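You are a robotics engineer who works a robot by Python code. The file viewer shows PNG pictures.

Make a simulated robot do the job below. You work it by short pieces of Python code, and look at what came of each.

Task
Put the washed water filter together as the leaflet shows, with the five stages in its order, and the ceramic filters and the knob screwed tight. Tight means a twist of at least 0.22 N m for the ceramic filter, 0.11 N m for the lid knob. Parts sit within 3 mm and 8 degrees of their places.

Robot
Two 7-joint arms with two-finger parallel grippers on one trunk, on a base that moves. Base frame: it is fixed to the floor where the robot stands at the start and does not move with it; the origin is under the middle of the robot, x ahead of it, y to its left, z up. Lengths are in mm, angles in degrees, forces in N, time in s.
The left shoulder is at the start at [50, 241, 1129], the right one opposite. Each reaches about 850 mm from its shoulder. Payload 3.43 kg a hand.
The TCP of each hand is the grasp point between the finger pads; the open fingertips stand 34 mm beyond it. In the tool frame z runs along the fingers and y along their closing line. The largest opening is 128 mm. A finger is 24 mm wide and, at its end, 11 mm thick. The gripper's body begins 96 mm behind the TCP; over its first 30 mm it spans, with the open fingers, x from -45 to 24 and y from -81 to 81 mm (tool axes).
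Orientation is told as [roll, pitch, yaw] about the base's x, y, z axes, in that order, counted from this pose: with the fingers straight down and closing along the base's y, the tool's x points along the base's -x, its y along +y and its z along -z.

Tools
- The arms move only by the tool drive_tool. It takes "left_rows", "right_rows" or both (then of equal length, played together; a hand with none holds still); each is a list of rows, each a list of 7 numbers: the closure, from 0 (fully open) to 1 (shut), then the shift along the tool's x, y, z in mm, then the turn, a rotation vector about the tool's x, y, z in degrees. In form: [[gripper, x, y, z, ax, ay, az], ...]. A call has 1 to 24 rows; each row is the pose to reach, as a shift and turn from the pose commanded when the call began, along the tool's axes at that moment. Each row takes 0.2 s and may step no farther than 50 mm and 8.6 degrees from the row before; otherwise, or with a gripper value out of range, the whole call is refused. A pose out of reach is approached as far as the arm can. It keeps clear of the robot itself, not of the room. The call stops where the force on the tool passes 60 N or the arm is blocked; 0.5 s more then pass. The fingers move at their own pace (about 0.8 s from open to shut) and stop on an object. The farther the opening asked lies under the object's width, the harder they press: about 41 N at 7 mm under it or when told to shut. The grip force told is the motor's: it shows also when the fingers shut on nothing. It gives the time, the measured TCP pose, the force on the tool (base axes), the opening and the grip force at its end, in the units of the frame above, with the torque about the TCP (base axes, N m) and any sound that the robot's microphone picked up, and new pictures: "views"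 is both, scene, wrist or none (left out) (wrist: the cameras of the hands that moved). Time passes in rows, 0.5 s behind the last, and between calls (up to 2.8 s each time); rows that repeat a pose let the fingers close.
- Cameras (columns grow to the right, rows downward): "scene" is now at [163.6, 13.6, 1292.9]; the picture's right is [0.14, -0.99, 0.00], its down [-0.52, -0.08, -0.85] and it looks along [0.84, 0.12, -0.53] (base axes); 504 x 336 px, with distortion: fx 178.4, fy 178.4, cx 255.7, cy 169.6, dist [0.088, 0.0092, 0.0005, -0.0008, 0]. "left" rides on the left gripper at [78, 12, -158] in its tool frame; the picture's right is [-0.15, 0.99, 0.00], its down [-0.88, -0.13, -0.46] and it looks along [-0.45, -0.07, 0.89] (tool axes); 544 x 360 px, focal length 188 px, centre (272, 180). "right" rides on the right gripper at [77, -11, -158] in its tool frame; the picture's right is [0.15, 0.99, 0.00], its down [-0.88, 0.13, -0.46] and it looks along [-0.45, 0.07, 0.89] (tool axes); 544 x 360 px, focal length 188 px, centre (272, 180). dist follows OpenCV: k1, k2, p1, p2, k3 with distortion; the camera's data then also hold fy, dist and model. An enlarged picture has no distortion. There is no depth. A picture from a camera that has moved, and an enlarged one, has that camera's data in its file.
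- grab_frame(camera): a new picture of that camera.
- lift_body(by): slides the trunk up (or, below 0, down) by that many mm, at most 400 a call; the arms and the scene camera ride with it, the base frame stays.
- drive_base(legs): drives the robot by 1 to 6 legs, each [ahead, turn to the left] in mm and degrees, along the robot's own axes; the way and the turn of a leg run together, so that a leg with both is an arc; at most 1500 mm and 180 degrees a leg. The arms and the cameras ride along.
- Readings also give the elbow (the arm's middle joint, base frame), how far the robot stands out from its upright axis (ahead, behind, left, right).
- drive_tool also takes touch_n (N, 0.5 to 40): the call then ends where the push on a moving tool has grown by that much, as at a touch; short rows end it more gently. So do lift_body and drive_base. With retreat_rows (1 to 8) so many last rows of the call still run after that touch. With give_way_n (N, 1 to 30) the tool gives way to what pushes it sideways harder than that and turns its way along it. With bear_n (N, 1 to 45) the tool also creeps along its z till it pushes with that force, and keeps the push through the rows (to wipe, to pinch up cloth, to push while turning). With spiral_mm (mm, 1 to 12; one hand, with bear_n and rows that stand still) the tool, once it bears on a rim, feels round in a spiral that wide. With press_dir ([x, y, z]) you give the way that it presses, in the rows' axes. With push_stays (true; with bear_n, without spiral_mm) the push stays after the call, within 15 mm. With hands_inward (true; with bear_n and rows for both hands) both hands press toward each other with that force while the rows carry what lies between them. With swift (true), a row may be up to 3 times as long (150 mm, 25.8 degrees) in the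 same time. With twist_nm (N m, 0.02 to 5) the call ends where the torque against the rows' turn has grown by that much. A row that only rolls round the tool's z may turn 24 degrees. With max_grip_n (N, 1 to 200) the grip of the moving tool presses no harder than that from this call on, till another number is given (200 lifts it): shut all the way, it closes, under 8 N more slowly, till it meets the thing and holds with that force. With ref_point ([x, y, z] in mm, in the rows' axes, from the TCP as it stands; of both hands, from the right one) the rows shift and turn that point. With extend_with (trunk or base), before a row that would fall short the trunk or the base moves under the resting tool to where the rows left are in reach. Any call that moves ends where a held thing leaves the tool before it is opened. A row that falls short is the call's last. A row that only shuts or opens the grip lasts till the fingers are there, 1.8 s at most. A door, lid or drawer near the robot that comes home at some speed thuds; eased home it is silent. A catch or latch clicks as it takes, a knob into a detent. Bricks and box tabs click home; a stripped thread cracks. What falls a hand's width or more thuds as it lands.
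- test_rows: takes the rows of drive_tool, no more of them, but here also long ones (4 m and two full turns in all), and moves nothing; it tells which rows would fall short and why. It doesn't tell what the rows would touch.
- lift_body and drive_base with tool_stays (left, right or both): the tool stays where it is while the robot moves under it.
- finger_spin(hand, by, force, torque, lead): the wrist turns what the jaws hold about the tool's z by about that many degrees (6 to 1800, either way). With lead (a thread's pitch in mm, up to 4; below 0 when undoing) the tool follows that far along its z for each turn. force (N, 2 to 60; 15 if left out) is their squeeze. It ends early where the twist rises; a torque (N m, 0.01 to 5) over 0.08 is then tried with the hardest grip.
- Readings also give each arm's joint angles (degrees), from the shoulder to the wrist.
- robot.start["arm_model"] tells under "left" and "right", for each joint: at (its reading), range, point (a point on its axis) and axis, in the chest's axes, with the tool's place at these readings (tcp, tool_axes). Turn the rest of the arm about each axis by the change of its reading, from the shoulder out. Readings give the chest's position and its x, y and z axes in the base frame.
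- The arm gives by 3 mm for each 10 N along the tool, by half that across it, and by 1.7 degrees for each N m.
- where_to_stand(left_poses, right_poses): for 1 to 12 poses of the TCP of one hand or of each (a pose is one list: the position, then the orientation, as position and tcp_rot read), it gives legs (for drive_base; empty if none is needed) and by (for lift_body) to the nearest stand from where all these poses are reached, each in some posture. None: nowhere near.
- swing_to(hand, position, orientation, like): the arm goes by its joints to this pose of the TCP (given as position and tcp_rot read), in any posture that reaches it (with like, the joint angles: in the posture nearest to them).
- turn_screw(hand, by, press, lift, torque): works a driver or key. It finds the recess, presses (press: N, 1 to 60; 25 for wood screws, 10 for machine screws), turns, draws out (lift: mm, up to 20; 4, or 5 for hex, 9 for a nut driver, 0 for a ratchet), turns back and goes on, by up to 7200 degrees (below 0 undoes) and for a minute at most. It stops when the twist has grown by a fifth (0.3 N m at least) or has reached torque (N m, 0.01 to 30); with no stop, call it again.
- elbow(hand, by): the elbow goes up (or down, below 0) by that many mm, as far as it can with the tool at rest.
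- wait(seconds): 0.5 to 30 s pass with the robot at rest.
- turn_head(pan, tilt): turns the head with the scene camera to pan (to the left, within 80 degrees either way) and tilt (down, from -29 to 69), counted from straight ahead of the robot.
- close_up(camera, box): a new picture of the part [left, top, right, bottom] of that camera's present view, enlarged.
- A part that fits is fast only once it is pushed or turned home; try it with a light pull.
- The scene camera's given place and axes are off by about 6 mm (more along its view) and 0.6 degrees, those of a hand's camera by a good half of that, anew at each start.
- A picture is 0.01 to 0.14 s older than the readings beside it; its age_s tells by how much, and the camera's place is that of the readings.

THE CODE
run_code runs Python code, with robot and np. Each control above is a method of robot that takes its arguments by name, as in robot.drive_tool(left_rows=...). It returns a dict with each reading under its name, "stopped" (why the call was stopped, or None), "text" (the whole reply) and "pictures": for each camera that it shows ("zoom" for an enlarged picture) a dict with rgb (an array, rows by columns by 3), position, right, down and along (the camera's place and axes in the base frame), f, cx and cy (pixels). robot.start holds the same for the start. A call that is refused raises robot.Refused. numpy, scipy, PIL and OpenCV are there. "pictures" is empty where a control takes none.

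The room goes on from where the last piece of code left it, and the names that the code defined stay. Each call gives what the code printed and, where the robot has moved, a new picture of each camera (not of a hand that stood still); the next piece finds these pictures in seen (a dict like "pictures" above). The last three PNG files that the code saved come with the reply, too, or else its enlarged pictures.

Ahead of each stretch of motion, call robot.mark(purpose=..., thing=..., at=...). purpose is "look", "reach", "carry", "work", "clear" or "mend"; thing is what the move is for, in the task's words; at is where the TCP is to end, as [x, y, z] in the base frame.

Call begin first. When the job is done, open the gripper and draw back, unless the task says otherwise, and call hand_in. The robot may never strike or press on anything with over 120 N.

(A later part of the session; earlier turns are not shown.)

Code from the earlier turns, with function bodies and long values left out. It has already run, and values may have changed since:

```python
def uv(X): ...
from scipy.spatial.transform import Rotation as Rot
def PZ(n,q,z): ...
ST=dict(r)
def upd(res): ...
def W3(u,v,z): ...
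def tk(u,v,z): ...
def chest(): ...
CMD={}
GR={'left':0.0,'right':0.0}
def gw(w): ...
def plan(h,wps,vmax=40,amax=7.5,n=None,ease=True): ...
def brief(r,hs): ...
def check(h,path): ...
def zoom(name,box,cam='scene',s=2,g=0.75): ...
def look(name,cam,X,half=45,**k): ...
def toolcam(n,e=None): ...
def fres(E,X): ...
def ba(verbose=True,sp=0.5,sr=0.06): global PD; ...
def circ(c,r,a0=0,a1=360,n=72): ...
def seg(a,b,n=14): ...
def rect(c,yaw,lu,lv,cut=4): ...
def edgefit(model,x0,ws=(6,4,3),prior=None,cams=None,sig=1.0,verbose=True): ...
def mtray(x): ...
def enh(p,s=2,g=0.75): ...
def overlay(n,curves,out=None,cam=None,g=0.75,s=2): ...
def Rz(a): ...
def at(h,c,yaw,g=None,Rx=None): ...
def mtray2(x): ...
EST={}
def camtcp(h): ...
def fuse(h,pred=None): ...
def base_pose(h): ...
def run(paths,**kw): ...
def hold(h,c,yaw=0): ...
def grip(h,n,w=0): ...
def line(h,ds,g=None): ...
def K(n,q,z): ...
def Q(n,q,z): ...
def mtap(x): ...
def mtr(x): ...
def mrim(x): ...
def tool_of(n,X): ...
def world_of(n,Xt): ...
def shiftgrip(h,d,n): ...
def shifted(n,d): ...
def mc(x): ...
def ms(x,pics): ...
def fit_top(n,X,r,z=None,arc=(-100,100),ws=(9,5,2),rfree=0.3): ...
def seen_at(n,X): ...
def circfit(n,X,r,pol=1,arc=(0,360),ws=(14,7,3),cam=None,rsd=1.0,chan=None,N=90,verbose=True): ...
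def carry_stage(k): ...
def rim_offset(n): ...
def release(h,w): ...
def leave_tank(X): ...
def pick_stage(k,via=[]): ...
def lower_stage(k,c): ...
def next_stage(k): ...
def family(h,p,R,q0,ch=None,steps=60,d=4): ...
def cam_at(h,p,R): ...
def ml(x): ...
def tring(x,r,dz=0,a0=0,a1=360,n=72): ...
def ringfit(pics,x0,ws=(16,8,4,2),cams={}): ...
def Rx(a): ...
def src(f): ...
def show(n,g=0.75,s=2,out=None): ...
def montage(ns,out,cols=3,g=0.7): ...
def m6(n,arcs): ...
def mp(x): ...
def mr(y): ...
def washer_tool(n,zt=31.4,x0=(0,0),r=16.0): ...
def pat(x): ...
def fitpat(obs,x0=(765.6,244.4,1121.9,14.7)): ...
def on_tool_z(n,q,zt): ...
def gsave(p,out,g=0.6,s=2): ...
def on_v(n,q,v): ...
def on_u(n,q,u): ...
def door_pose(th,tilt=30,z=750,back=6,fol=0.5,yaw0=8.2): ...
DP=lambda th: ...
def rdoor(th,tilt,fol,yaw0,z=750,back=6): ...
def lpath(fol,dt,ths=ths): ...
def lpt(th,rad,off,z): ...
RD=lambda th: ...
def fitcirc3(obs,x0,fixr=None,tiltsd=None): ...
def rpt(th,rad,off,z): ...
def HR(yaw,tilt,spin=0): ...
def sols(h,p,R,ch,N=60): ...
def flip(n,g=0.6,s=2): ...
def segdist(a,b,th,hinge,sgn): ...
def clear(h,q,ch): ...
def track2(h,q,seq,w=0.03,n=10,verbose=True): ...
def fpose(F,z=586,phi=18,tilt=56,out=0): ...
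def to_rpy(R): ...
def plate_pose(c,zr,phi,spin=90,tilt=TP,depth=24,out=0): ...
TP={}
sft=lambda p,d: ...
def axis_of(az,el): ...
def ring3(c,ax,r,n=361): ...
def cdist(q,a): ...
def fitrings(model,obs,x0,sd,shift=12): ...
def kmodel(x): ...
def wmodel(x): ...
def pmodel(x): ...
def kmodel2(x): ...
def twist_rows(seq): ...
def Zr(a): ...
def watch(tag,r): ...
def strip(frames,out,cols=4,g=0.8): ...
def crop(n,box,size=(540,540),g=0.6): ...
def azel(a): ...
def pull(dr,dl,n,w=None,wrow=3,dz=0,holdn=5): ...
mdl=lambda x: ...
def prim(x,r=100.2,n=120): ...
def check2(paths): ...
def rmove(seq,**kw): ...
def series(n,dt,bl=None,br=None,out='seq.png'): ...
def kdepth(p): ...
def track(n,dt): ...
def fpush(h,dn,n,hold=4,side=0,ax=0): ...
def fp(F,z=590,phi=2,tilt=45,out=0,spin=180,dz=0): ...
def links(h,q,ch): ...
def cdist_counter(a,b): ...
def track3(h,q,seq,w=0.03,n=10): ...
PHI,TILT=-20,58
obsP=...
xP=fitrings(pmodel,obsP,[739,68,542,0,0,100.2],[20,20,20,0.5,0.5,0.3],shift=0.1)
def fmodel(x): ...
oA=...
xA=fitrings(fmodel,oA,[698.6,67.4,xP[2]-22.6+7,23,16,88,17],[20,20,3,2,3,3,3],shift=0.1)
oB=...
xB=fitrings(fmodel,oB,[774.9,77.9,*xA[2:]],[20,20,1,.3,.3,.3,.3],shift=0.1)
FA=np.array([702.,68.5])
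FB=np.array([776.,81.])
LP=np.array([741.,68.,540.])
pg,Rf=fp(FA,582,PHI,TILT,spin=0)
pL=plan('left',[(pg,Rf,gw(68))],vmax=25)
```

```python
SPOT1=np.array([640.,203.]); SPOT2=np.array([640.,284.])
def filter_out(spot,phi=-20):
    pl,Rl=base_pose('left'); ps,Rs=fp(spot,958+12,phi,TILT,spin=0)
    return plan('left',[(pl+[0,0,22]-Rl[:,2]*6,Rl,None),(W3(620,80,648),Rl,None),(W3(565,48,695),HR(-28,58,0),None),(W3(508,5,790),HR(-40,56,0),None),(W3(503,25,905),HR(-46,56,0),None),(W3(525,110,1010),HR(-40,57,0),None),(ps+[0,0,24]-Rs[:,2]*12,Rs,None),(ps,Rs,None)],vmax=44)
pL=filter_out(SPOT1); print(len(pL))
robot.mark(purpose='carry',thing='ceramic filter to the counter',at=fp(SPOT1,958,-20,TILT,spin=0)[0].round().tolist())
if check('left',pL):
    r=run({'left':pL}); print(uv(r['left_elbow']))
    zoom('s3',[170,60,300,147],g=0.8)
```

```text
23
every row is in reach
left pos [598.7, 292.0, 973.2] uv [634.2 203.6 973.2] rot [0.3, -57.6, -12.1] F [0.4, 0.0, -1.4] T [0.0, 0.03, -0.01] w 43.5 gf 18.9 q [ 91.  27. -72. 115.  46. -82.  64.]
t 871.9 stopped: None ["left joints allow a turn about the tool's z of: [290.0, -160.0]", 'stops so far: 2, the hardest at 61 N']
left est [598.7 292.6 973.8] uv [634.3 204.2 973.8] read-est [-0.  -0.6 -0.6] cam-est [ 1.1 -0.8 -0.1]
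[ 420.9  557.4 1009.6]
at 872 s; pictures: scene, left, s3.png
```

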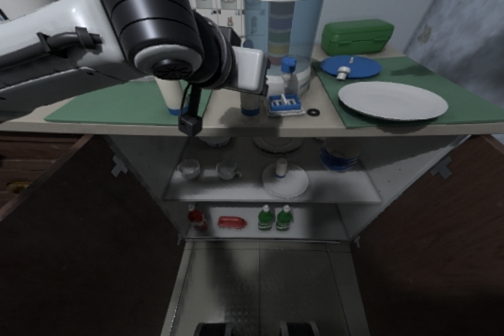

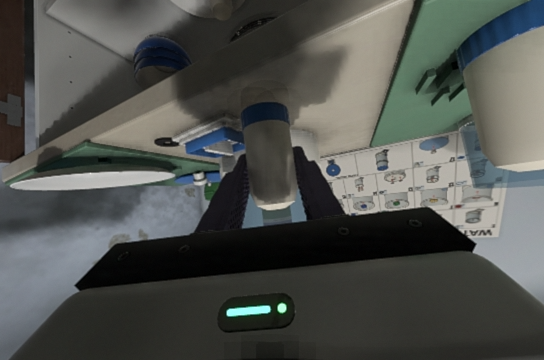

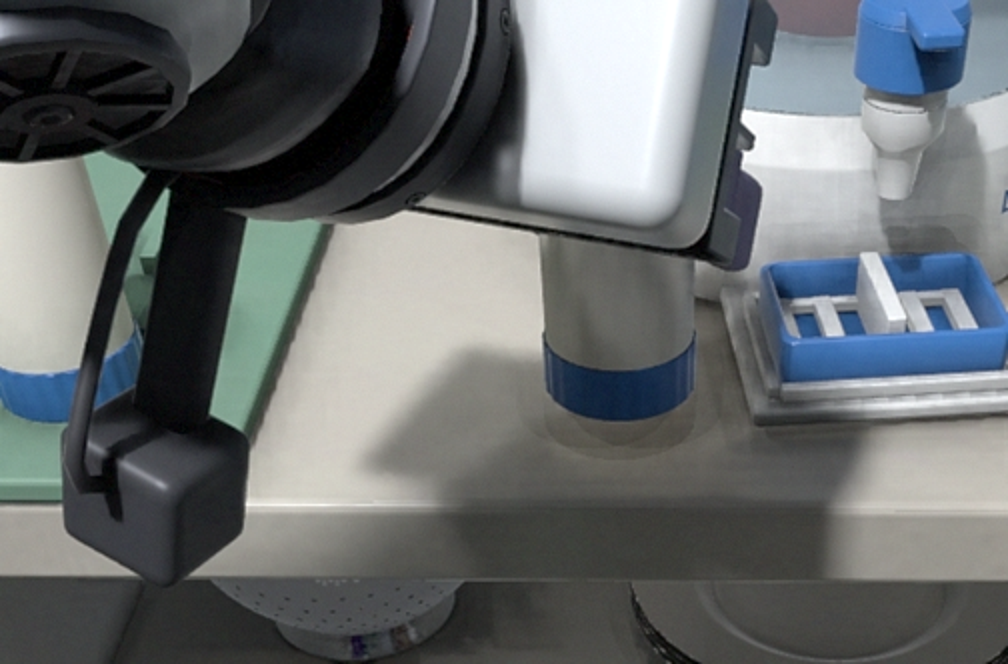

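```python
r=run({'left':line('left',[(0,0,-5),(0,0,-9),(0,0,-12),(0,0,-14),(0,0,-16),(0,0,-18)])},touch_n=2.5)
if r['stopped']:
    robot.mark(purpose='reach',thing='second ceramic filter in the cupboard',at=fp(FB,582,PHI,TILT,spin=0)[0].round().tolist())
    release('left',66)
    pl,Rl=base_pose('left'); pp,Rf=fp(FB,582,PHI,TILT,out=65,spin=0)
    pL=plan('left',[(pl-Rl[:,2]*62,Rl,gw(70)),(W3(522,130,985),HR(-38,57,0),None),(W3(500,30,895),HR(-46,56,0),None),(W3(508,5,785),HR(-40,56,0),None),(W3(575,50,685),HR(-28,58,0),None),(pp,Rf,gw(72))],vmax=45)
    if check('left',pL+[(*fp(FB,582,PHI,TILT,spin=0),gw(70))]):
        r=run({'left':pL}); print(uv(r['left_elbow']))
        look('fa','left',W3(FB[0]-20,FB[1],565),half=90,g=0.6)
```

```text
left off by [1.8 1.  3.5]
left pos [600.5, 293.6, 959.3] uv [636.2 204.9 959.3] rot [0.2, -57.7, -11.9] F [0.3, 0.1, 0.5] T [-0.05, -0.04, 0.03] w 43.5 gf 18.6 q [ 90.  28. -73. 116.  45. -81.  65.]
t 873.8 stopped: stopped in row 6 (left hand): the force on the tool changed by as much as was asked; the commanded pose now lies on the row's line, as far along as the tool got ["left joints allow a turn about the tool's z of: [300.0, -160.0]", 'stops so far: 2, the hardest at 61 N', "stopped in row 6 (left hand): the force on the tool changed by as much as was asked; the commanded pose now lies on the row's line, as far along as the tool got"]
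left est [600.  293.8 959.6] uv [635.8 205.3 959.6] read-est [ 0.5 -0.2 -0.3] cam-est [-0.4  0.2  0.3]
every row is in reach
left pos [695.8, 202.1, 617.6] uv [717.5 100.8 617.6] rot [-0.1, -58.1, -11.8] F [0.0, 1.1, 0.4] T [0.01, 0.04, -0.01] w 71.2 gf 0.0 q [  63.    2. -100.   66.    4.  -46.   88.]
t 879.7 stopped: None ["left joints allow a turn about the tool's z of: [300.0, -140.0]", 'stops so far: 2, the hardest at 61 N']
left est [695.7 202.2 619.6] uv [717.5 100.9 619.6] read-est [ 0.1 -0.1 -2. ] cam-est [-0.3 -1.7  0.1]
[410.9 423.2 854.8]
at 880 s; pictures: scene, left, fa.png
```

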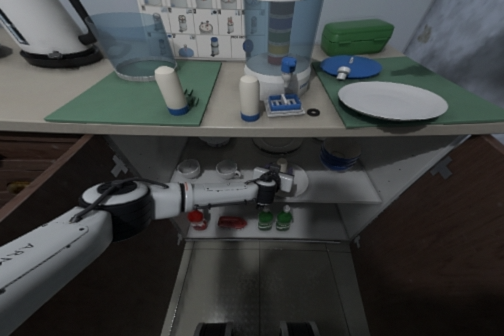

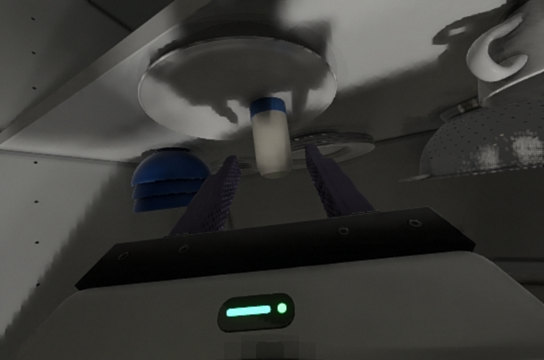

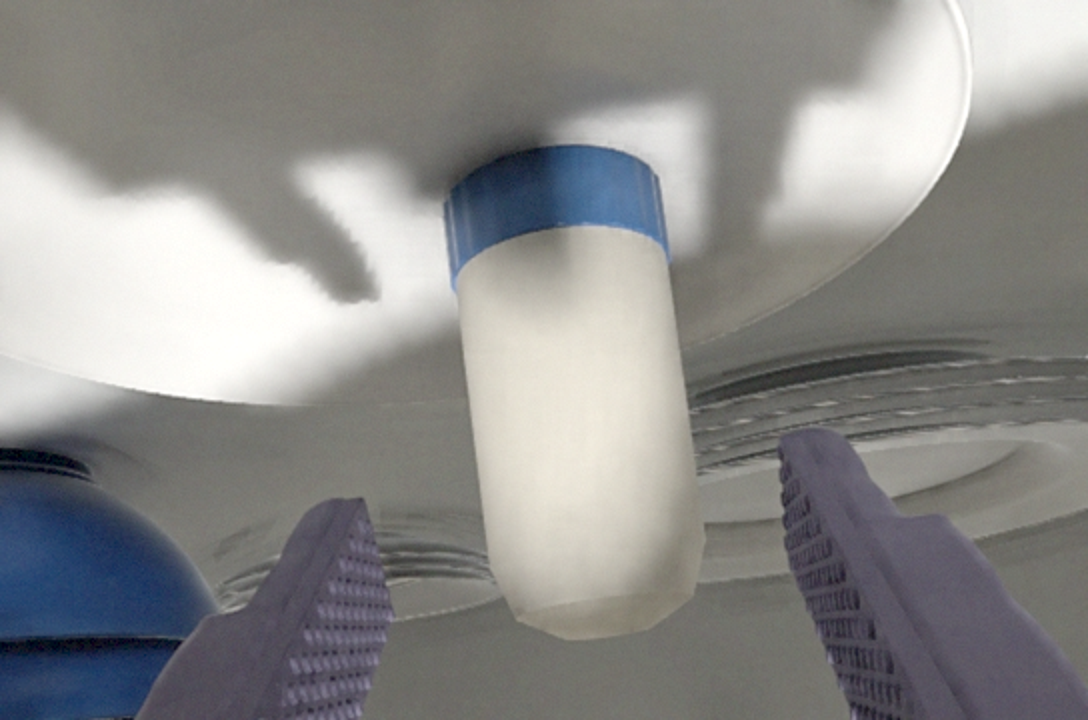

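```python
oB=[('fa','B',np.array([(444,208),(465,180),(510,157),(570,145),(625,152),(657,177)],float)),('fa','K',np.array([(457,280),(480,256),(530,233),(585,225),(635,232),(666,255)],float))]
xB=fitrings(fmodel,oB,[776,81,526.5,23.2,15.2,88,20],[20,20,1.5,.3,.3,.3,.3],shift=0.1)
assert np.hypot(*(xB[:2]-FB))<8
FB=xB[:2]; pg,Rf=fp(FB,582,PHI,TILT,spin=0)
pL=plan('left',[(pg,Rf,gw(68))],vmax=25)
r=run({'left':pL}); r=grip('left',20,w=30)
assert 41<r['left_gripper_width']<46
pl,Rl=base_pose('left'); ps,Rs=fp(SPOT2,958+9,-20,TILT,spin=0)
pL=plan('left',[(pl+[0,0,20]-Rl[:,2]*8,Rl,None),(W3(690,85,635),Rl,None),(W3(570,48,690),HR(-28,58,0),None),(W3(508,5,790),HR(-40,56,0),None),(W3(500,30,905),HR(-46,56,0),None),(W3(510,140,1010),HR(-40,57,0),None),(W3(545,270,1020),HR(-26,58,0),None),(ps+[0,0,22]-Rs[:,2]*14,Rs,None),(ps,Rs,None)],vmax=45)
robot.mark(purpose='carry',thing='second ceramic filter to the counter',at=fp(SPOT2,958,-20,TILT,spin=0)[0].round().tolist())
print(len(pL)); print(min(np.hypot(*(uv(w[0]+w[1][:,2]*8)[:2]-[642,203])) for w in pL if w[0][2]>850))
if check('left',pL):
    r=run({'left':pL}); print(uv(r['left_elbow']))
    zoom('s3',[150,60,280,147],g=0.8)
```

```text
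[773.5  80.  526.2  22.8  15.8  88.   20. ] {'fa': [-0.0, 0.0]} rms 0.84
left pos [745.6, 189.5, 584.6] uv [765.   81.2 584.6] rot [-0.1, -58.1, -11.8] F [0.0, -0.3, -0.2] T [0.03, -0.02, 0.0] w 68.3 gf 0.0 q [ 60. -12. -99.  34.   4. -28.  85.]
t 881.1 stopped: None ["left joints allow a turn about the tool's z of: [80.0, -100.0]", 'stops so far: 2, the hardest at 61 N']
left est [746.5 190.  586. ] uv [766.   81.6 586. ] read-est [-0.9 -0.5 -1.4] cam-est [-0.6 -0.7  0.7]
left pos [745.7, 189.7, 584.7] uv [765.1  81.4 584.7] rot [-0.2, -58.1, -11.7] F [0.5, -0.3, -0.4] T [-0.02, 0.02, -0.02] w 43.0 gf 20.4 q [ 60. -12. -99.  35.   4. -28.  85.]
t 883.0 stopped: None ["left joints allow a turn about the tool's z of: [80.0, -100.0]", 'stops so far: 2, the hardest at 61 N']
26
81.02468759581859
every row is in reach
left off by [ 1.1  0.  15.7]
left pos [587.4, 373.8, 986.9] uv [634.7 286.2 986.9] rot [0.1, -59.7, -11.9] F [-2.7, 3.4, 21.9] T [-0.02, -0.14, -0.03] w 42.7 gf 19.6 q [ 87.  43. -65. 122.  51. -77.  56.]
t 889.1 stopped: None ["left joints allow a turn about the tool's z of: [270.0, -170.0]", 'stops so far: 2, the hardest at 61 N']
left est [586.8 375.3 988.1] uv [634.4 287.7 988.1] read-est [ 0.6 -1.5 -1.2] cam-est [-0.4  1.1  0.9]
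[376.8 630.1 993.5]
at 889 s; pictures: scene, left, s3.png
```

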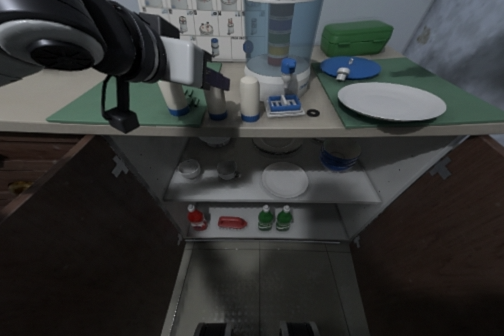

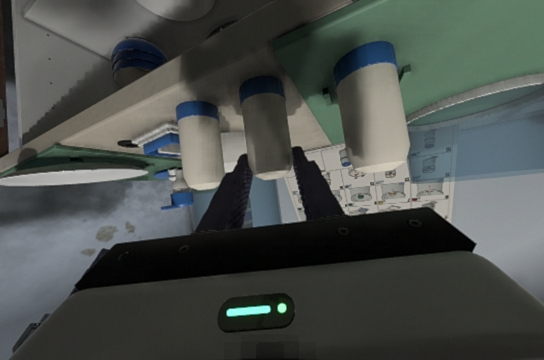

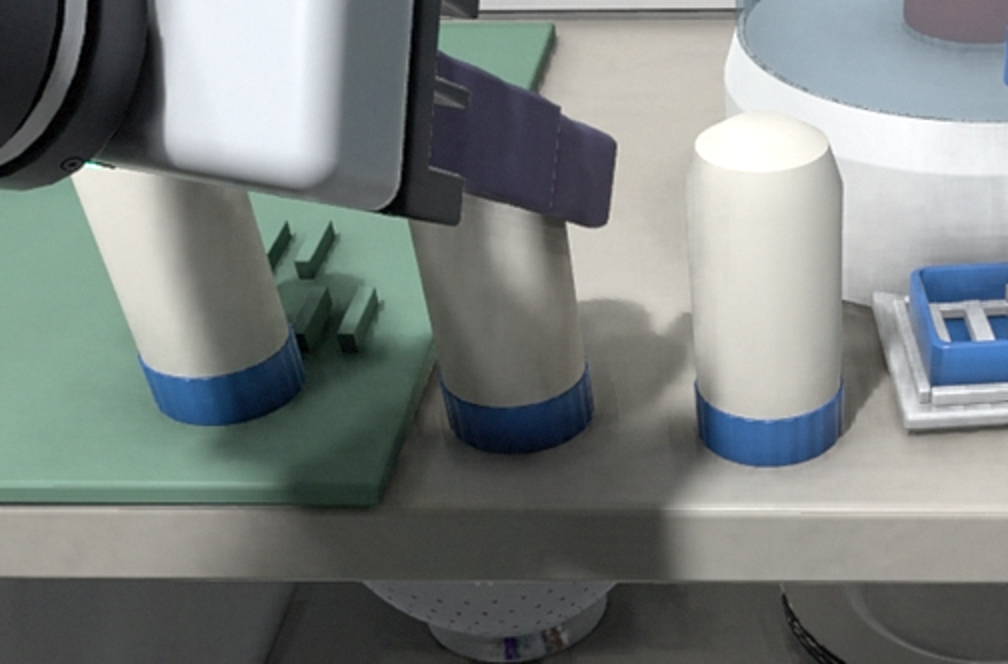

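```python
Rl=EST['left'][1]
rows=[[GR['left'],*map(float,Rl.T@np.array([0,0,d])),0,0,0] for d in (5,10,14,14,14)]
r=upd(robot.drive_tool(left_rows=rows)); brief(r,['left']); print(r['left_mean force'])
zoom('s2',[200,130,370,243],g=0.6)
zoom('fa',[180,60,360,179],'left',g=0.7)
```

```text
left pos [589.1, 374.3, 988.6] uv [636.5 286.5 988.6] rot [0.5, -58.1, -12.1] F [0.0, 1.7, 2.0] T [0.07, -0.06, 0.02] w 42.6 gf 19.6 q [ 88.  42. -65. 120.  53. -78.  56.]
t 890.2 stopped: None ["left joints allow a turn about the tool's z of: [270.0, -170.0]", 'stops so far: 2, the hardest at 61 N']
[-1.48, 1.16, 2.54]
at 890 s; pictures: scene, s2.png, fa.png
```

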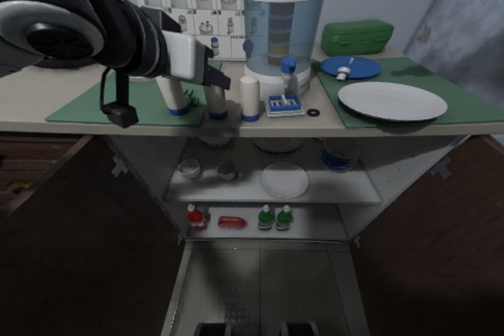

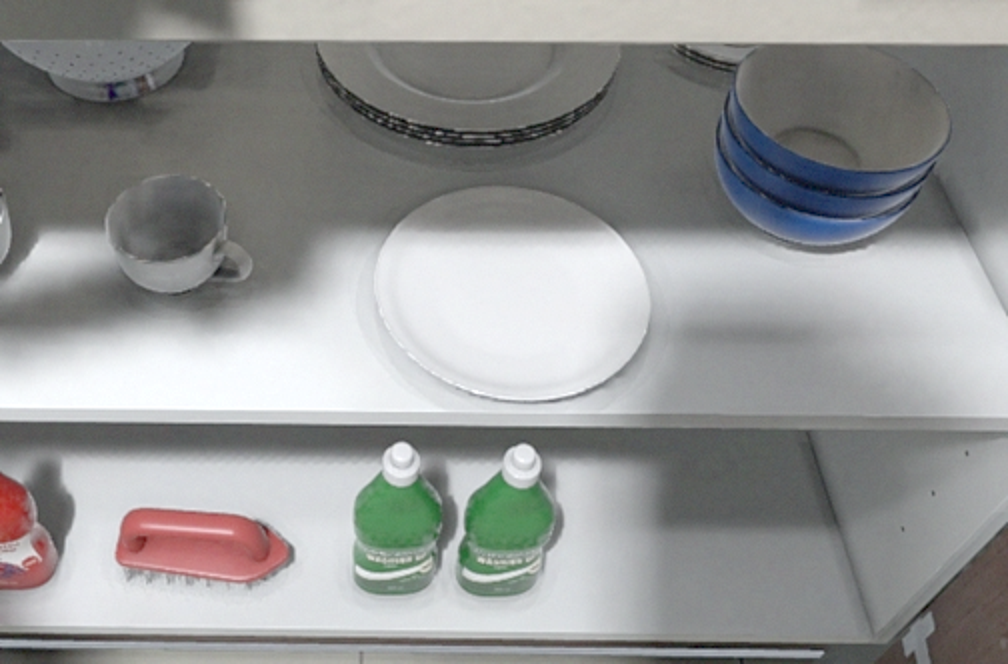

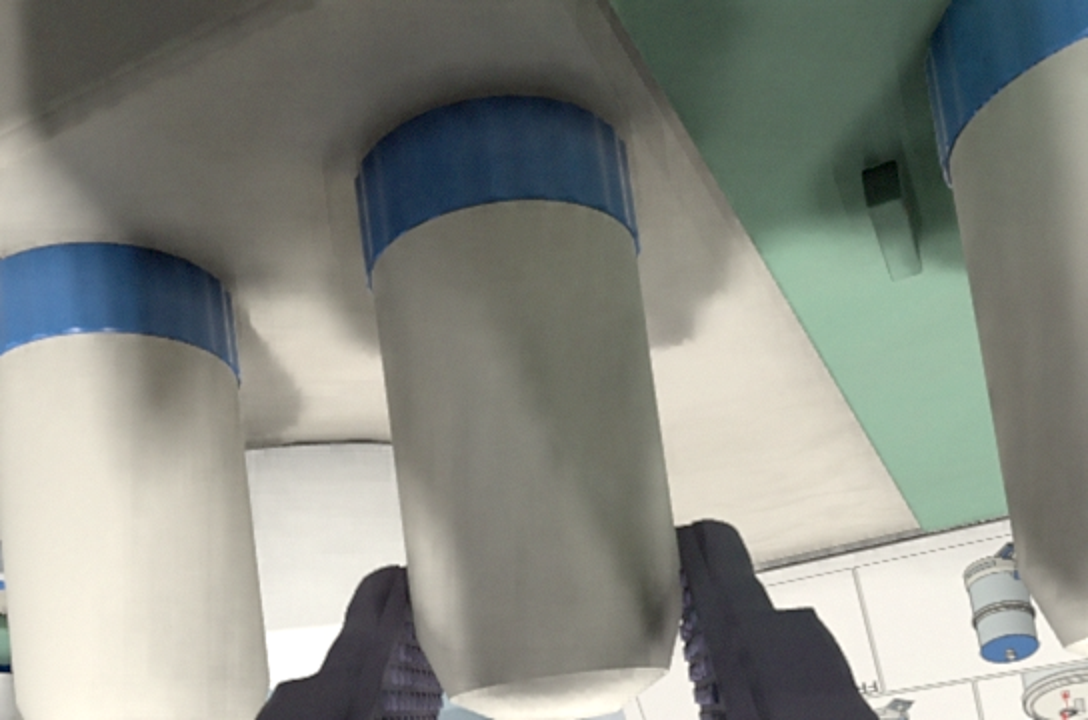

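```python
EST.clear(); CMD.clear(); fuse('left'); fuse('right')
def fmodel2(x):
    c=W3(*x[:3]); ax=Rot.from_euler('xy',x[3:5],degrees=True).as_matrix()[:,2]; return {'B':ring3(c,ax,23.0),'K':ring3(c+ax*15.5,ax,23.0),'T':ring3(c+ax*x[5],ax,x[6])}
o=[('fa','B',np.array([(357,172),(385,135),(440,106),(500,95),(570,103),(610,125),(627,150)],float)),('fa','K',np.array([(371,275),(400,238),(460,208),(520,199),(580,206),(620,226),(637,250)],float)),('fa','T',np.array([(450,700),(490,683),(560,671),(630,666),(668,669)],float))]
xf=fitrings(fmodel2,o,[643,284,901,0,0,88,18],[20,20,2,10,10,2,2],shift=0.1)
overlay('fa',[fmodel2(xf)[k][::10] for k in 'BKT'],'o1.png')
print(ST['text'])
```

```text
left est [589.1 374.1 989.1] uv [636.4 286.2 989.1] read-est [ 0.   0.2 -0.5] cam-est [-0.  -0.2  0.4]
right est [ 704.7  -47.5 1113.5] uv [ 690.7 -147.5 1113.5] read-est [ 1.  -0.7 -0.5] cam-est [-0.8  0.5  0.4]
[647.8 282.3 900.5   1.4   2.5  86.1  19.2] {'fa': [0.0, 0.0]} rms 1.08
clock: 890.2
left_position: [589.1, 374.3, 988.6]
left_tcp_rot: [0.5, -58.1, -12.1]
left_contact_force: [0.0, 1.7, 2.0]
left_mean force: [-1.48, 1.16, 2.54]
left_torque: [0.07, -0.06, 0.02]
left_gripper_width: 42.6
left_finger_force: 19.6
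left_joint angles: [88.3, 41.9, -65.0, 120.5, 52.8, -78.2, 55.5]
left_elbow: [287.1, 673.2, 999.6]
right_position: [705.7, -48.2, 1113.0]
right_tcp_rot: [0.3, 34.9, -161.9]
right_contact_force: [0.1, 0.0, 0.2]
right_mean force: [0.47, -0.06, -0.07]
right_torque: [-0.05, 0.02, 0.0]
right_gripper_width: 49.2
right_finger_force: 0.0
right_joint angles: [141.2, 44.2, -116.5, 67.7, -68.3, 79.6, 10.9]
right_elbow: [335.0, -207.9, 1176.1]
left joints allow a turn about the tool's z of: [270.0, -170.0]
trunk travel left (down, up): [-169.0, 232.0]
robot x, y, heading: [59.8, 198.9, 8.6]
stands out: [630.0, 280.0, 503.0, 513.0]
chest position: [63.3, 197.9, 999.1]
chest axes: [[0.9882, 0.1529, 0.0004], [-0.1529, 0.9882, -0.0001], [-0.0004, 0.0001, 1.0]]
head pan, tilt: [-0.1, 48.0]
stops so far: 2, the hardest at 61 N
at 890 s; pictures: o1.png
```

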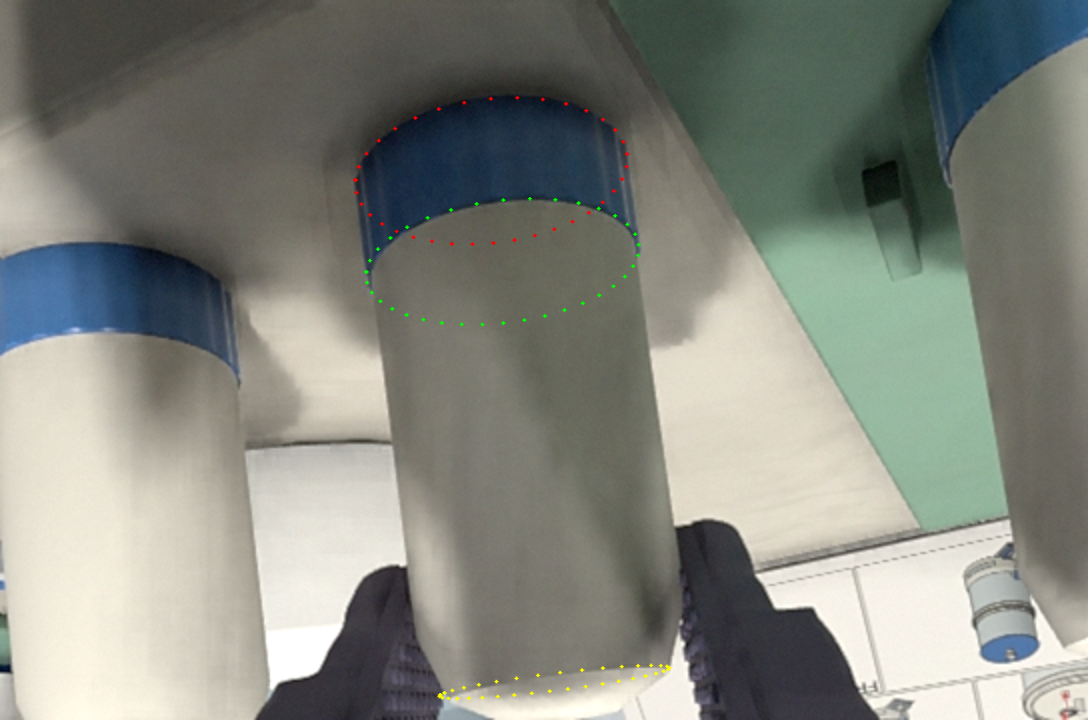

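```python
zoom('s4',[325,60,465,153],g=0.9)
look('r4','right',W3(660,-104,931),half=90,g=0.9)
```

```text
at 890 s; pictures: s4.png, r4.png
```

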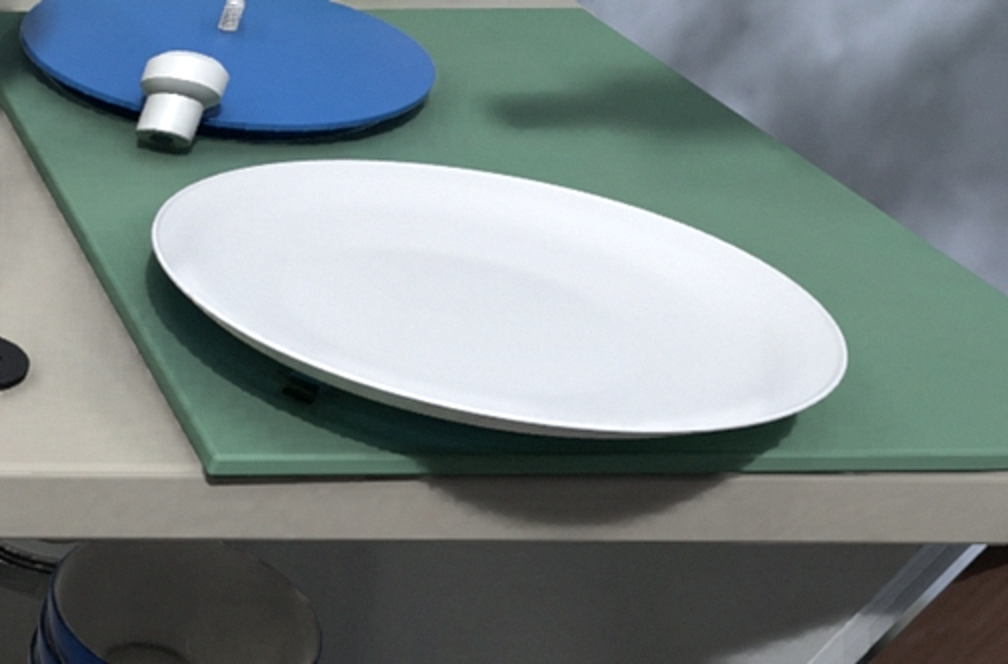

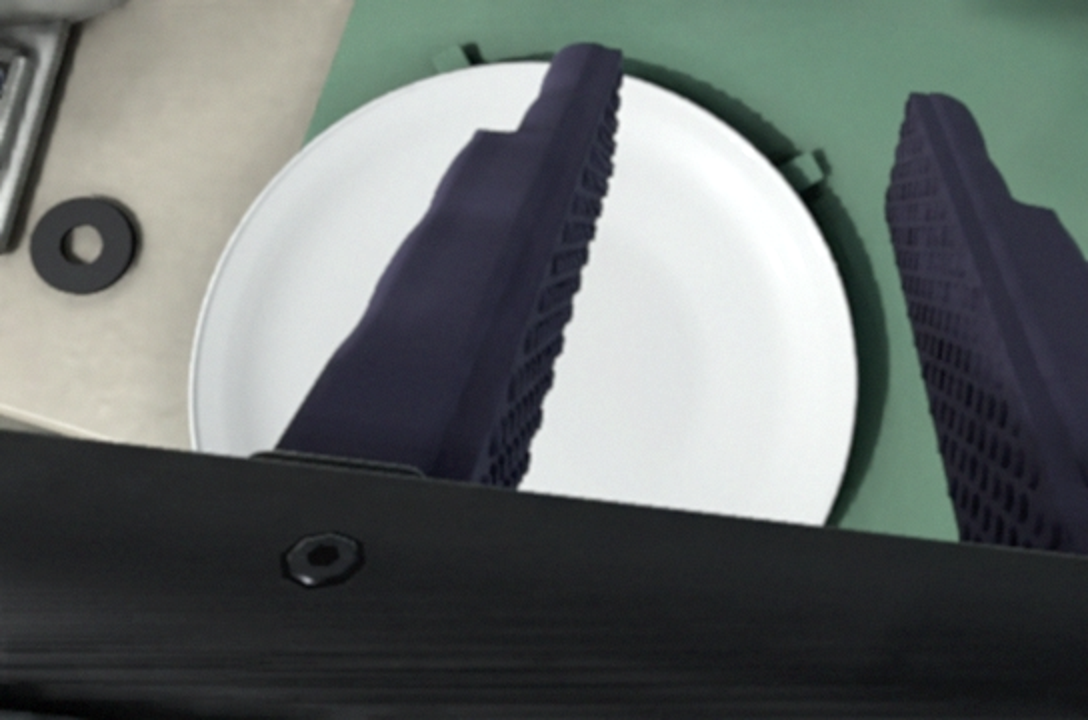

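```python
o=[('r4','R',np.array([(190,400),(198,320),(235,230),(300,153),(390,92),(470,67),(540,61),(640,77),(720,120),(790,187),(840,290),(857,380),(848,460),(826,522)],float)),
   ('s4','R',np.array([(152,235),(170,198),(240,168),(340,159),(480,170),(620,201),(740,251),(820,310),(847,358),(820,402),(740,428),(620,436),(480,416),(340,376),(220,316),(170,274)],float))]
xU=fitrings(pmodel,o,[660,-104,931,0,0,100.2],[20,20,1.5,1,1,0.3],shift=4)
o=[('s2','R',np.array([(374,280),(390,228),(440,195),(500,185),(570,200),(628,245),(651,305),(635,360),(590,392),(530,401),(450,385),(395,340)],float))]
xL=fitrings(pmodel,o,[741,68,540,0,0,100.2],[20,20,1.5,1,1,0.3],shift=0.1)
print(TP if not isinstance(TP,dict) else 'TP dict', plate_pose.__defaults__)
```

```text
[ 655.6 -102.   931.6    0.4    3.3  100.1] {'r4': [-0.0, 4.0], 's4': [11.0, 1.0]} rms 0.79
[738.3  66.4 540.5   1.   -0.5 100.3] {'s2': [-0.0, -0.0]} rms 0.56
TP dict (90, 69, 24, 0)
at 890 s; pictures: none, as the robot has not moved
```

```python
ch=chest(); cu=uv(ch[0]); ql=np.array(ST['left_joint angles']); pl,Rl=EST['left']
def CH(du,z): return (ch[0]+W3(du,0,0)+np.array([0,0,z-ch[0][2]]),ch[1])
UP=np.array([655.6,-102.])
for spin,du,cz in [(90,-100,880),(90,-70,900),(-90,-100,880)]:
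    print(spin,du,cz); dz=cz-ch[0][2]
    PP=lambda c,z,phi,tilt=69,out=0: plate_pose(c,z,phi,spin,tilt,24,out)
    seq=[(pl,Rl,ch),(pl-Rl[:,2]*65,Rl,ch),(W3(510,100,1000),HR(-30,62,spin*0.5),ch),(*PP(UP,937,-24,66,out=55),ch),(*PP(UP,937,-24,66),ch),(*PP(UP,962,-24),ch),(*PP(UP+[du,0],962,-24),CH(du,ch[0][2])),(*PP([462,-70],955,-35),CH(du,ch[0][2])),(*PP([462,-70],955+dz,-35),CH(du,cz)),(*PP([500,-20],720,-32),CH(du,cz)),(*PP([620,40],600,-25),CH(du,cz)),(*PP([740,67],575,-22),CH(du,cz)),(*PP([740,67],550,-22),CH(du,cz))]
    q=track3('left',ql,seq)
```

```text
90 -100 880
   [ 584.  305. 1023.] err 0.0 marg 16 jump 2 door,wall [ 73 995] counter [226. 136.  66.] el [ 344.  654. 1056.] wr [ 396.  373. 1148.] [104.0, 50.0, -72.0, 128.0, 64.0, -77.0, 61.0]
   [ 510.  100. 1000.] err 0.0 marg 13 jump 4 door,wall [ 99 860] counter [270. 180.  85.] el [ 412.  493. 1132.] wr [ 330.  204. 1111.] [116.0, 15.0, -86.0, 125.0, 54.0, -78.0, 45.0]
   [510. -37. 961.] err 0.0 marg 7 jump 4 door,wall [121 694] counter [284. 175.  56.] el [ 397.  328. 1139.] wr [ 313.   50. 1057.] [119.0, -16.0, -96.0, 101.0, 48.0, -80.0, 15.0]
   [556. -58. 939.] err 0.0 marg 6 jump 2 door,wall [121 689] counter [230. 124.  16.] el [ 420.  322. 1074.] wr [ 359.   30. 1035.] [105.0, -17.0, -94.0, 91.0, 37.0, -79.0, 4.0]
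   [556. -58. 963.] err 0.0 marg 6 jump 0 door,wall [121 689] counter [230. 125.  19.] el [ 419.  324. 1083.] wr [ 354.   32. 1048.] [107.0, -17.0, -93.0, 92.0, 36.0, -80.0, 4.0]
   [456. -58. 963.] err 0.0 marg 6 jump 0 door,wall [123 691] counter [245. 145.  43.] el [ 319.  324. 1082.] wr [ 254.   32. 1048.] [107.0, -17.0, -93.0, 92.0, 36.0, -80.0, 4.0]
   [372.  -7. 956.] err 0.0 marg 8 jump 3 door,wall [153 697] counter [310. 230. 111.] el [ 329.  381. 1097.] wr [ 192.  119. 1041.] [109.0, -6.0, -92.0, 118.0, 35.0, -83.0, 10.0]
   [372.  -7. 837.] err 0.0 marg 17 jump 0 door,wall [ 90 748] counter [261. 280. 181.] el [329. 380. 979.] wr [192. 119. 922.] [109.0, -6.0, -92.0, 118.0, 35.0, -82.0, 10.0]
   [407.  38. 721.] err 0.0 marg 18 jump 3 door,wall [ 66 750] counter [231. 268. 185.] el [348. 420. 865.] wr [220. 155. 806.] [88.0, 2.0, -104.0, 121.0, 12.0, -84.0, 9.0]
   [521.  86. 601.] err 0.0 marg 25 jump 3 door,wall [ 18 796] counter [233. 258. 216.] el [300. 477. 720.] wr [321. 179. 686.] [59.0, 12.0, -94.0, 100.0, -11.0, -64.0, -5.0]
   [639. 108. 576.] err 0.0 marg 31 jump 3 door,wall [ 17 820] counter [252. 245. 271.] el [296. 453. 708.] wr [434. 190. 661.] [56.0, 8.0, -82.0, 74.0, -10.0, -44.0, -12.0]
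   [639. 108. 551.] err 0.0 marg 29 jump 0 door,wall [ 42 813] counter [254. 248. 292.] el [288. 446. 696.] wr [434. 190. 636.] [53.0, 6.0, -82.0, 70.0, -14.0, -41.0, -10.0]
90 -70 900
   [ 584.  305. 1023.] err 0.0 marg 16 jump 2 door,wall [ 73 995] counter [226. 136.  66.] el [ 344.  654. 1056.] wr [ 396.  373. 1148.] [104.0, 50.0, -72.0, 128.0, 64.0, -77.0, 61.0]
   [ 510.  100. 1000.] err 0.0 marg 13 jump 4 door,wall [ 99 860] counter [270. 180.  85.] el [ 412.  493. 1132.] wr [ 330.  204. 1111.] [116.0, 15.0, -86.0, 125.0, 54.0, -78.0, 45.0]
   [510. -37. 961.] err 0.0 marg 7 jump 4 door,wall [121 694] counter [284. 175.  56.] el [ 397.  328. 1139.] wr [ 313.   50. 1057.] [119.0, -16.0, -96.0, 101.0, 48.0, -80.0, 15.0]
   [556. -58. 939.] err 0.0 marg 6 jump 2 door,wall [121 689] counter [230. 124.  16.] el [ 420.  322. 1074.] wr [ 359.   30. 1035.] [105.0, -17.0, -94.0, 91.0, 37.0, -79.0, 4.0]
   [556. -58. 963.] err 0.0 marg 6 jump 0 door,wall [121 689] counter [230. 125.  19.] el [ 419.  324. 1083.] wr [ 354.   32. 1048.] [107.0, -17.0, -93.0, 92.0, 36.0, -80.0, 4.0]
   [486. -58. 963.] err 0.0 marg 6 jump 0 door,wall [123 691] counter [243. 143.  43.] el [ 349.  324. 1082.] wr [ 284.   32. 1048.] [107.0, -17.0, -93.0, 92.0, 36.0, -80.0, 4.0]
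   [372.  -7. 956.] err 0.0 marg 8 jump 3 door,wall [145 697] counter [289. 205.  86.] el [ 346.  364. 1122.] wr [ 192.  119. 1041.] [114.0, -9.0, -92.0, 121.0, 38.0, -85.0, 16.0]
   [372.  -7. 857.] err 0.0 marg 14 jump 1 door,wall [ 94 731] counter [265. 280. 181.] el [ 344.  364. 1028.] wr [192. 119. 942.] [115.0, -9.0, -93.0, 121.0, 39.0, -84.0, 17.0]
   [407.  38. 721.] err 0.0 marg 14 jump 4 door,wall [ 74 731] counter [203. 266. 180.] el [377. 400. 880.] wr [220. 155. 806.] [87.0, -2.0, -108.0, 123.0, 9.0, -89.0, 14.0]
   [521.  86. 601.] err 0.0 marg 23 jump 4 door,wall [ 17 779] counter [204. 258. 216.] el [316. 478. 719.] wr [321. 179. 686.] [54.0, 12.0, -95.0, 102.0, -16.0, -67.0, -5.0]
   [639. 108. 576.] err 0.0 marg 32 jump 3 door,wall [ 16 827] counter [252. 245. 271.] el [310. 460. 707.] wr [434. 190. 661.] [51.0, 9.0, -82.0, 79.0, -15.0, -47.0, -11.0]
   [639. 108. 551.] err 0.0 marg 31 jump 0 door,wall [ 35 820] counter [254. 248. 292.] el [302. 454. 697.] wr [434. 190. 636.] [49.0, 8.0, -82.0, 74.0, -19.0, -44.0, -8.0]
-90 -100 880
   [ 584.  305. 1023.] err 0.0 marg 16 jump 2 door,wall [ 73 995] counter [226. 136.  66.] el [ 344.  654. 1056.] wr [ 396.  373. 1148.] [104.0, 50.0, -72.0, 128.0, 64.0, -77.0, 61.0]
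   [ 510.  100. 1000.] err 0.0 marg 14 jump 7 door,wall [ 98 854] counter [237. 180.  84.] el [ 429.  487. 1091.] wr [ 330.  204. 1111.] [107.0, 14.0, -79.0, 125.0, 50.0, -85.0, 130.0]
   [510. -37. 961.] err 0.0 marg 4 jump 5 door,wall [121 681] counter [165. 175.  56.] el [425. 314. 966.] wr [ 313.   51. 1057.] [82.0, -19.0, -75.0, 101.0, 18.0, -100.0, 165.0]
   [556. -58. 939.] err 0.0 marg 3 jump 2 door,wall [121 672] counter [164. 124.  16.] el [414. 305. 927.] wr [ 359.   30. 1035.] [74.0, -20.0, -73.0, 91.0, 10.0, -91.0, 156.0]
   [556. -58. 963.] err 0.0 marg 2 jump 0 door,wall [121 671] counter [166. 125.  19.] el [416. 304. 936.] wr [ 354.   32. 1048.] [76.0, -21.0, -72.0, 92.0, 8.0, -92.0, 156.0]
   [456. -58. 963.] err 0.0 marg 2 jump 0 door,wall [123 671] counter [176. 145.  43.] el [316. 304. 936.] wr [ 254.   32. 1048.] [76.0, -21.0, -72.0, 92.0, 8.0, -92.0, 156.0]
   [372.  -7. 956.] err 0.0 marg 4 jump 3 door,wall [119 677] counter [262. 230. 111.] el [314. 344. 884.] wr [ 192.  119. 1041.] [66.0, -13.0, -70.0, 118.0, 8.0, -99.0, 149.0]
   [372.  -7. 837.] err 0.0 marg 10 jump 0 door,wall [ 96 711] counter [266. 280. 181.] el [314. 344. 764.] wr [192. 119. 922.] [66.0, -13.0, -70.0, 118.0, 8.0, -99.0, 149.0]
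   [407.  38. 721.] err 0.0 marg 11 jump 4 door,wall [ 85 717] counter [294. 268. 185.] el [212. 394. 624.] wr [220. 155. 806.] [33.0, -3.0, -67.0, 121.0, -15.0, -82.0, 131.0]
   [521.  86. 601.] err 0.0 marg 21 jump 3 door,wall [ 73 766] counter [315. 258. 216.] el [161. 417. 595.] wr [321. 179. 686.] [21.0, 1.0, -53.0, 100.0, -21.0, -53.0, 129.0]
   [639. 108. 576.] err 0.0 marg 20 jump 3 door,wall [ 74 767] counter [252. 245. 271.] el [221. 400. 630.] wr [434. 190. 661.] [33.0, -3.0, -47.0, 74.0, -15.0, -38.0, 130.0]
   [639. 108. 551.] err 0.0 marg 19 jump 0 door,wall [ 81 762] counter [254. 248. 292.] el [214. 394. 626.] wr [434. 190. 636.] [32.0, -4.0, -46.0, 70.0, -19.0, -34.0, 132.0]
at 890 s; pictures: none, as the robot has not moved
```

```python
PP=lambda c,z,phi,tilt=69,out=0,depth=24: plate_pose(c,z,phi,90,tilt,depth,out)
pl,Rl=base_pose('left')
zr=931.6+5.5*np.cos(np.radians(38))
pre=PP(UP,zr,-30,67,out=50)
pL=plan('left',[(pl-Rl[:,2]*62,Rl,gw(66)),(W3(520,200,1015),HR(-26,60,15),gw(55)),(W3(505,70,990),HR(-30,64,55),gw(40)),(*pre,gw(24))],vmax=45,amax=8.2)
print(len(pL))
if check('left',pL+[(*PP(UP,zr,-30,67),gw(24)),(*PP(UP,zr+25,-30,69),gw(24))]):
    robot.mark(purpose='reach',thing='dinner plate',at=PP(UP,zr,-30,67)[0].round().tolist())
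    release('left',64)
    r=run({'left':pL}); print(uv(r['left_elbow']))
    f=robot.grab_frame(camera='left')['pictures']['left']; gsave(f,'fl.png',g=0.8)
    look('l5','left',PP(UP,zr,-30,67,depth=34)[0],half=70,g=0.8)
```

```text
20
every row is in reach
left pos [518.6, 49.6, 957.2] uv [520.4 -24.9 957.2] rot [66.3, -0.3, -111.6] F [-0.3, 0.5, -0.5] T [-0.01, 0.0, 0.05] w 24.3 gf 0.1 q [113.  -9. -95. 106.  42. -76.  10.]
t 895.8 stopped: None ["left joints allow a turn about the tool's z of: [60.0, -150.0]", 'stops so far: 2, the hardest at 61 N']
left est [519.2  49.3 957.3] uv [520.9 -25.3 957.3] read-est [-0.6  0.3 -0.1] cam-est [ 0.2 -1.5  0.5]
[ 417.7  367.  1117.7]
at 896 s; pictures: scene, left, fl.png, l5.png
```

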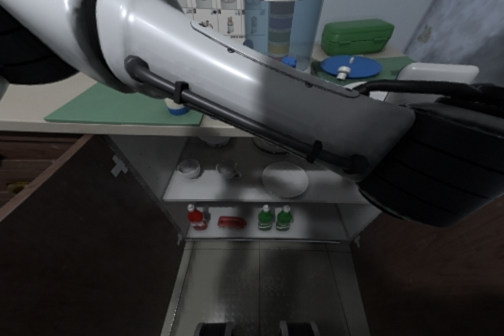

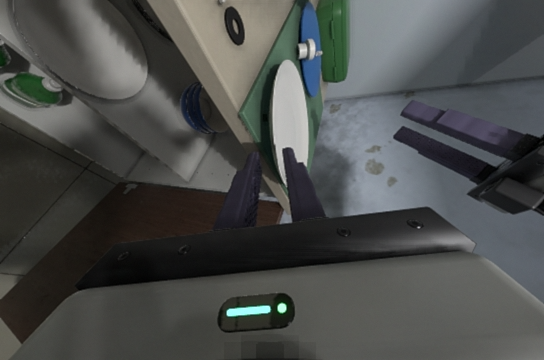

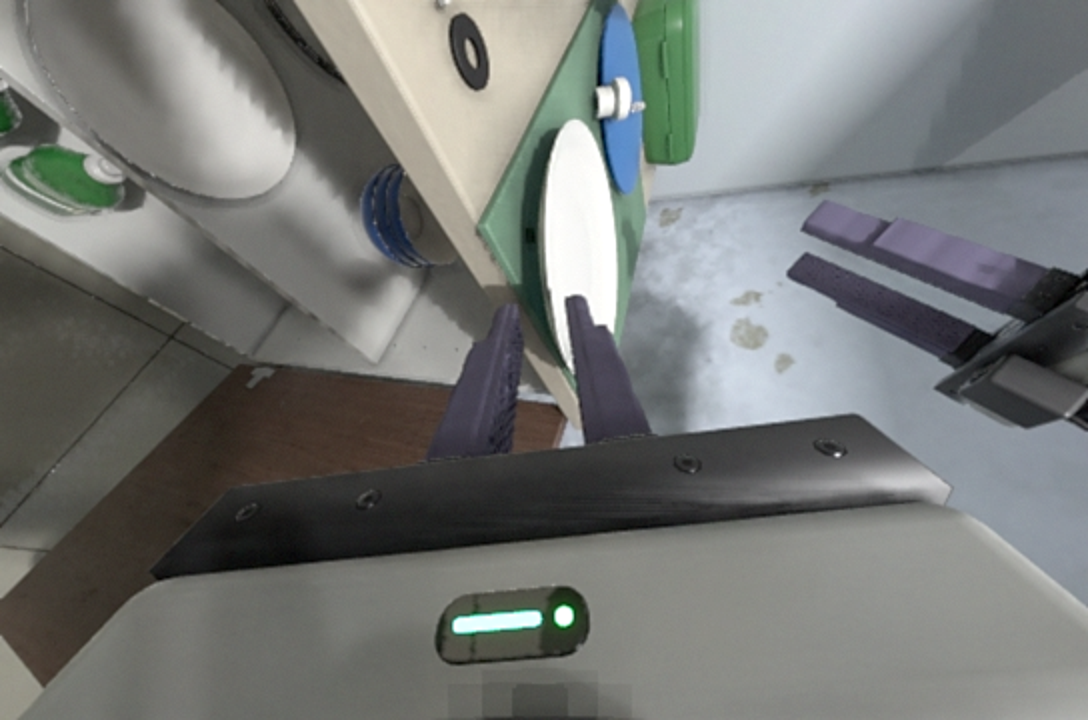

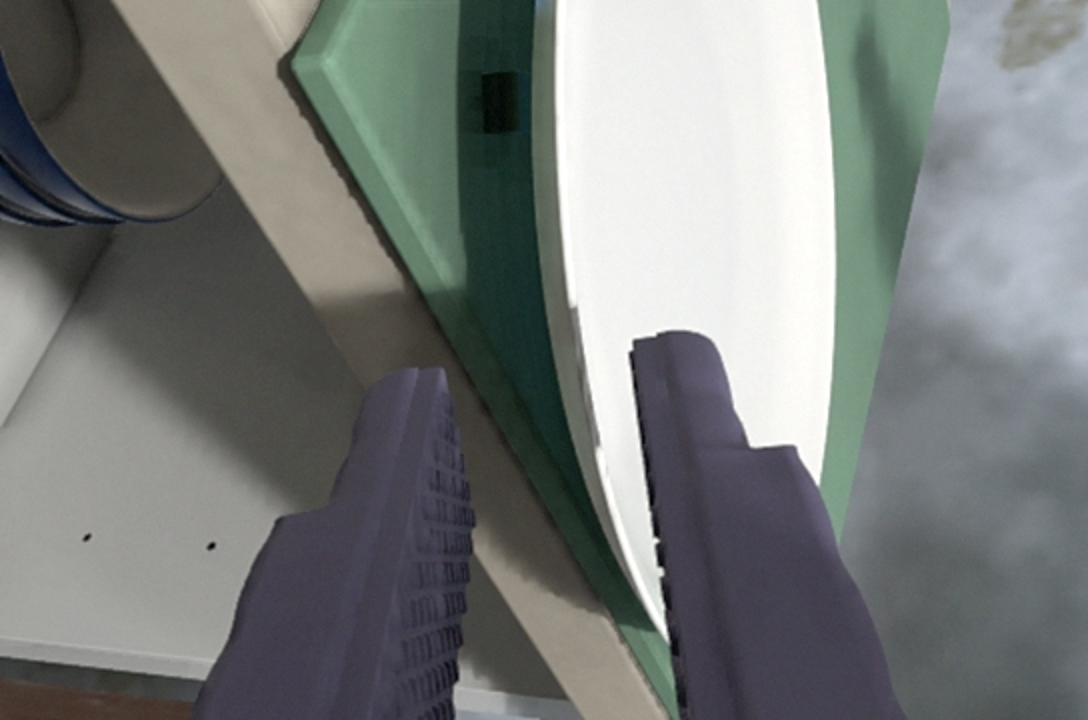

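```python
o=[('r4','R',np.array([(190,400),(198,320),(235,230),(300,153),(390,92),(470,67),(540,61),(640,77),(720,120),(790,187),(840,290),(857,380),(848,460),(826,522)],float)),
   ('l5','R',np.array([(554,10),(554,130),(560,250),(578,380),(606,500),(652,612),(820,5),(831,130),(836,260),(832,400),(824,480)],float))]
xU=fitrings(pmodel,o,[656,-102,931,0,3,100.2],[20,20,3,3,3,0.3],shift=0.5)
overlay('l5',[pmodel(xU)['R'][::10]],'o1.png')
p,R=EST['left']; rim=pmodel(xU)['R']; t=(rim-p)@R; i=np.argmin(np.abs(t[:,0])+1e3*(t[:,2]>120)); print('rim in tool',t[i].round(1),uv(rim[i]))
```

```text
[ 654.1 -102.2  933.5   -0.3    3.6  100. ] {'l5': [0.0, 0.0], 'r4': [-0.0, -0.0]} rms 0.6
rim in tool [ 0.   4.8 56.8] [567.7 -52.3 939.2]
at 896 s; pictures: o1.png
```

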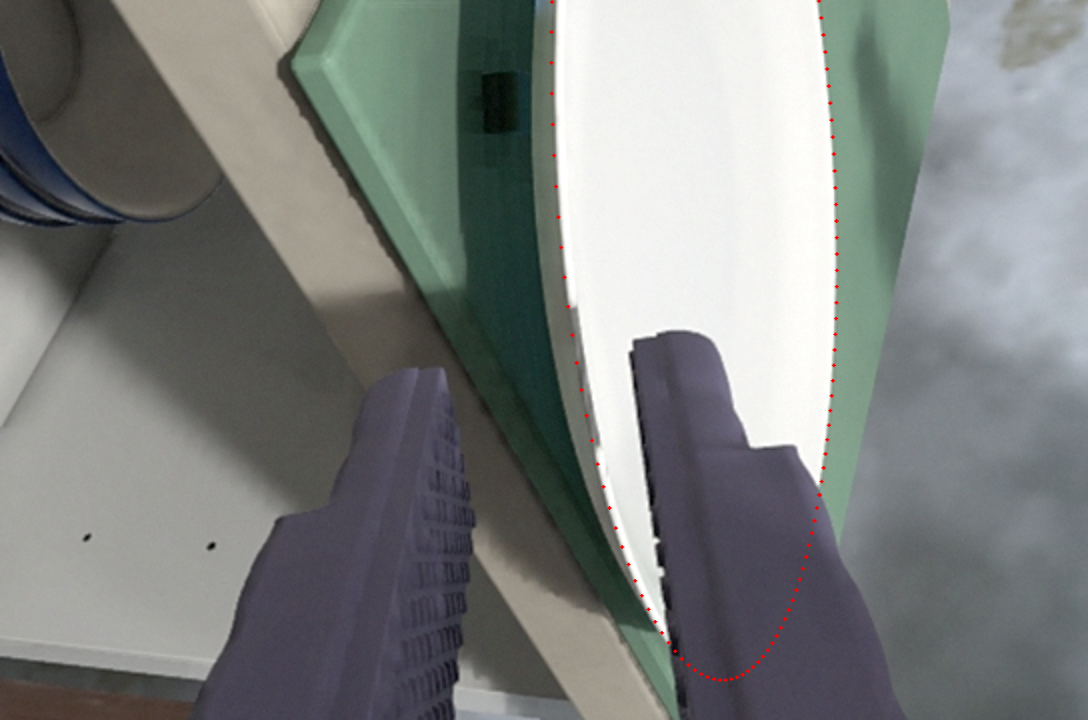

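```python
p,R=base_pose('left'); pg=p+R@np.array([0,1.0,46.4])
r=run({'left':plan('left',[(pg,R,gw(19))],vmax=14)})
r=grip('left',45,w=0)
assert r['left_gripper_width']>2
robot.mark(purpose='carry',thing='dinner plate back to its shelf',at=PP(LP[:2],550,-22)[0].round().tolist())
p,R=base_pose('left'); R2=HR(-30,70,90)
r=run({'left':plan('left',[(p+[0,0,28],R2,None)],vmax=12)})
f=robot.grab_frame(camera='left')['pictures']['left']; gsave(f,'fl.png',g=0.8)
zoom('l5',[180,40,400,186],'left',g=0.8)
```

```text
left pos [558.6, 32.5, 939.4] uv [557.5 -47.5 939.4] rot [66.5, -0.3, -111.7] F [0.1, -0.1, 0.2] T [0.0, 0.0, 0.02] w 24.3 gf 0.1 q [110. -12. -98.  96.  39. -70.   7.]
t 897.5 stopped: None ["left joints allow a turn about the tool's z of: [40.0, -140.0]", 'stops so far: 2, the hardest at 61 N']
left est [558.7  32.5 939.9] uv [557.6 -47.5 939.9] read-est [-0.1 -0.  -0.5] cam-est [-0.4 -1.   0.4]
left pos [558.8, 32.2, 939.0] uv [557.7 -47.8 939. ] rot [65.9, -0.2, -111.7] F [0.0, 0.5, -0.2] T [0.16, 0.36, 0.0] w 3.7 gf 40.8 q [110. -12. -98.  96.  40. -70.   6.]
t 898.7 stopped: None ["left joints allow a turn about the tool's z of: [40.0, -140.0]", 'stops so far: 2, the hardest at 61 N']
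left pos [559.1, 33.4, 967.6] uv [558.1 -46.7 967.6] rot [69.9, 0.1, -111.7] F [0.1, 0.3, -3.1] T [0.15, 0.36, 0.02] w 3.7 gf 41.7 q [113. -11. -97.  97.  38. -71.   8.]
t 900.0 stopped: None ["left joints allow a turn about the tool's z of: [40.0, -140.0]", 'stops so far: 2, the hardest at 61 N']
left est [558.4  33.  968.3] uv [557.4 -47.  968.3] read-est [ 0.7  0.4 -0.7] cam-est [-0.9  0.4  1.1]
at 900 s; pictures: scene, left, fl.png, l5.png
```

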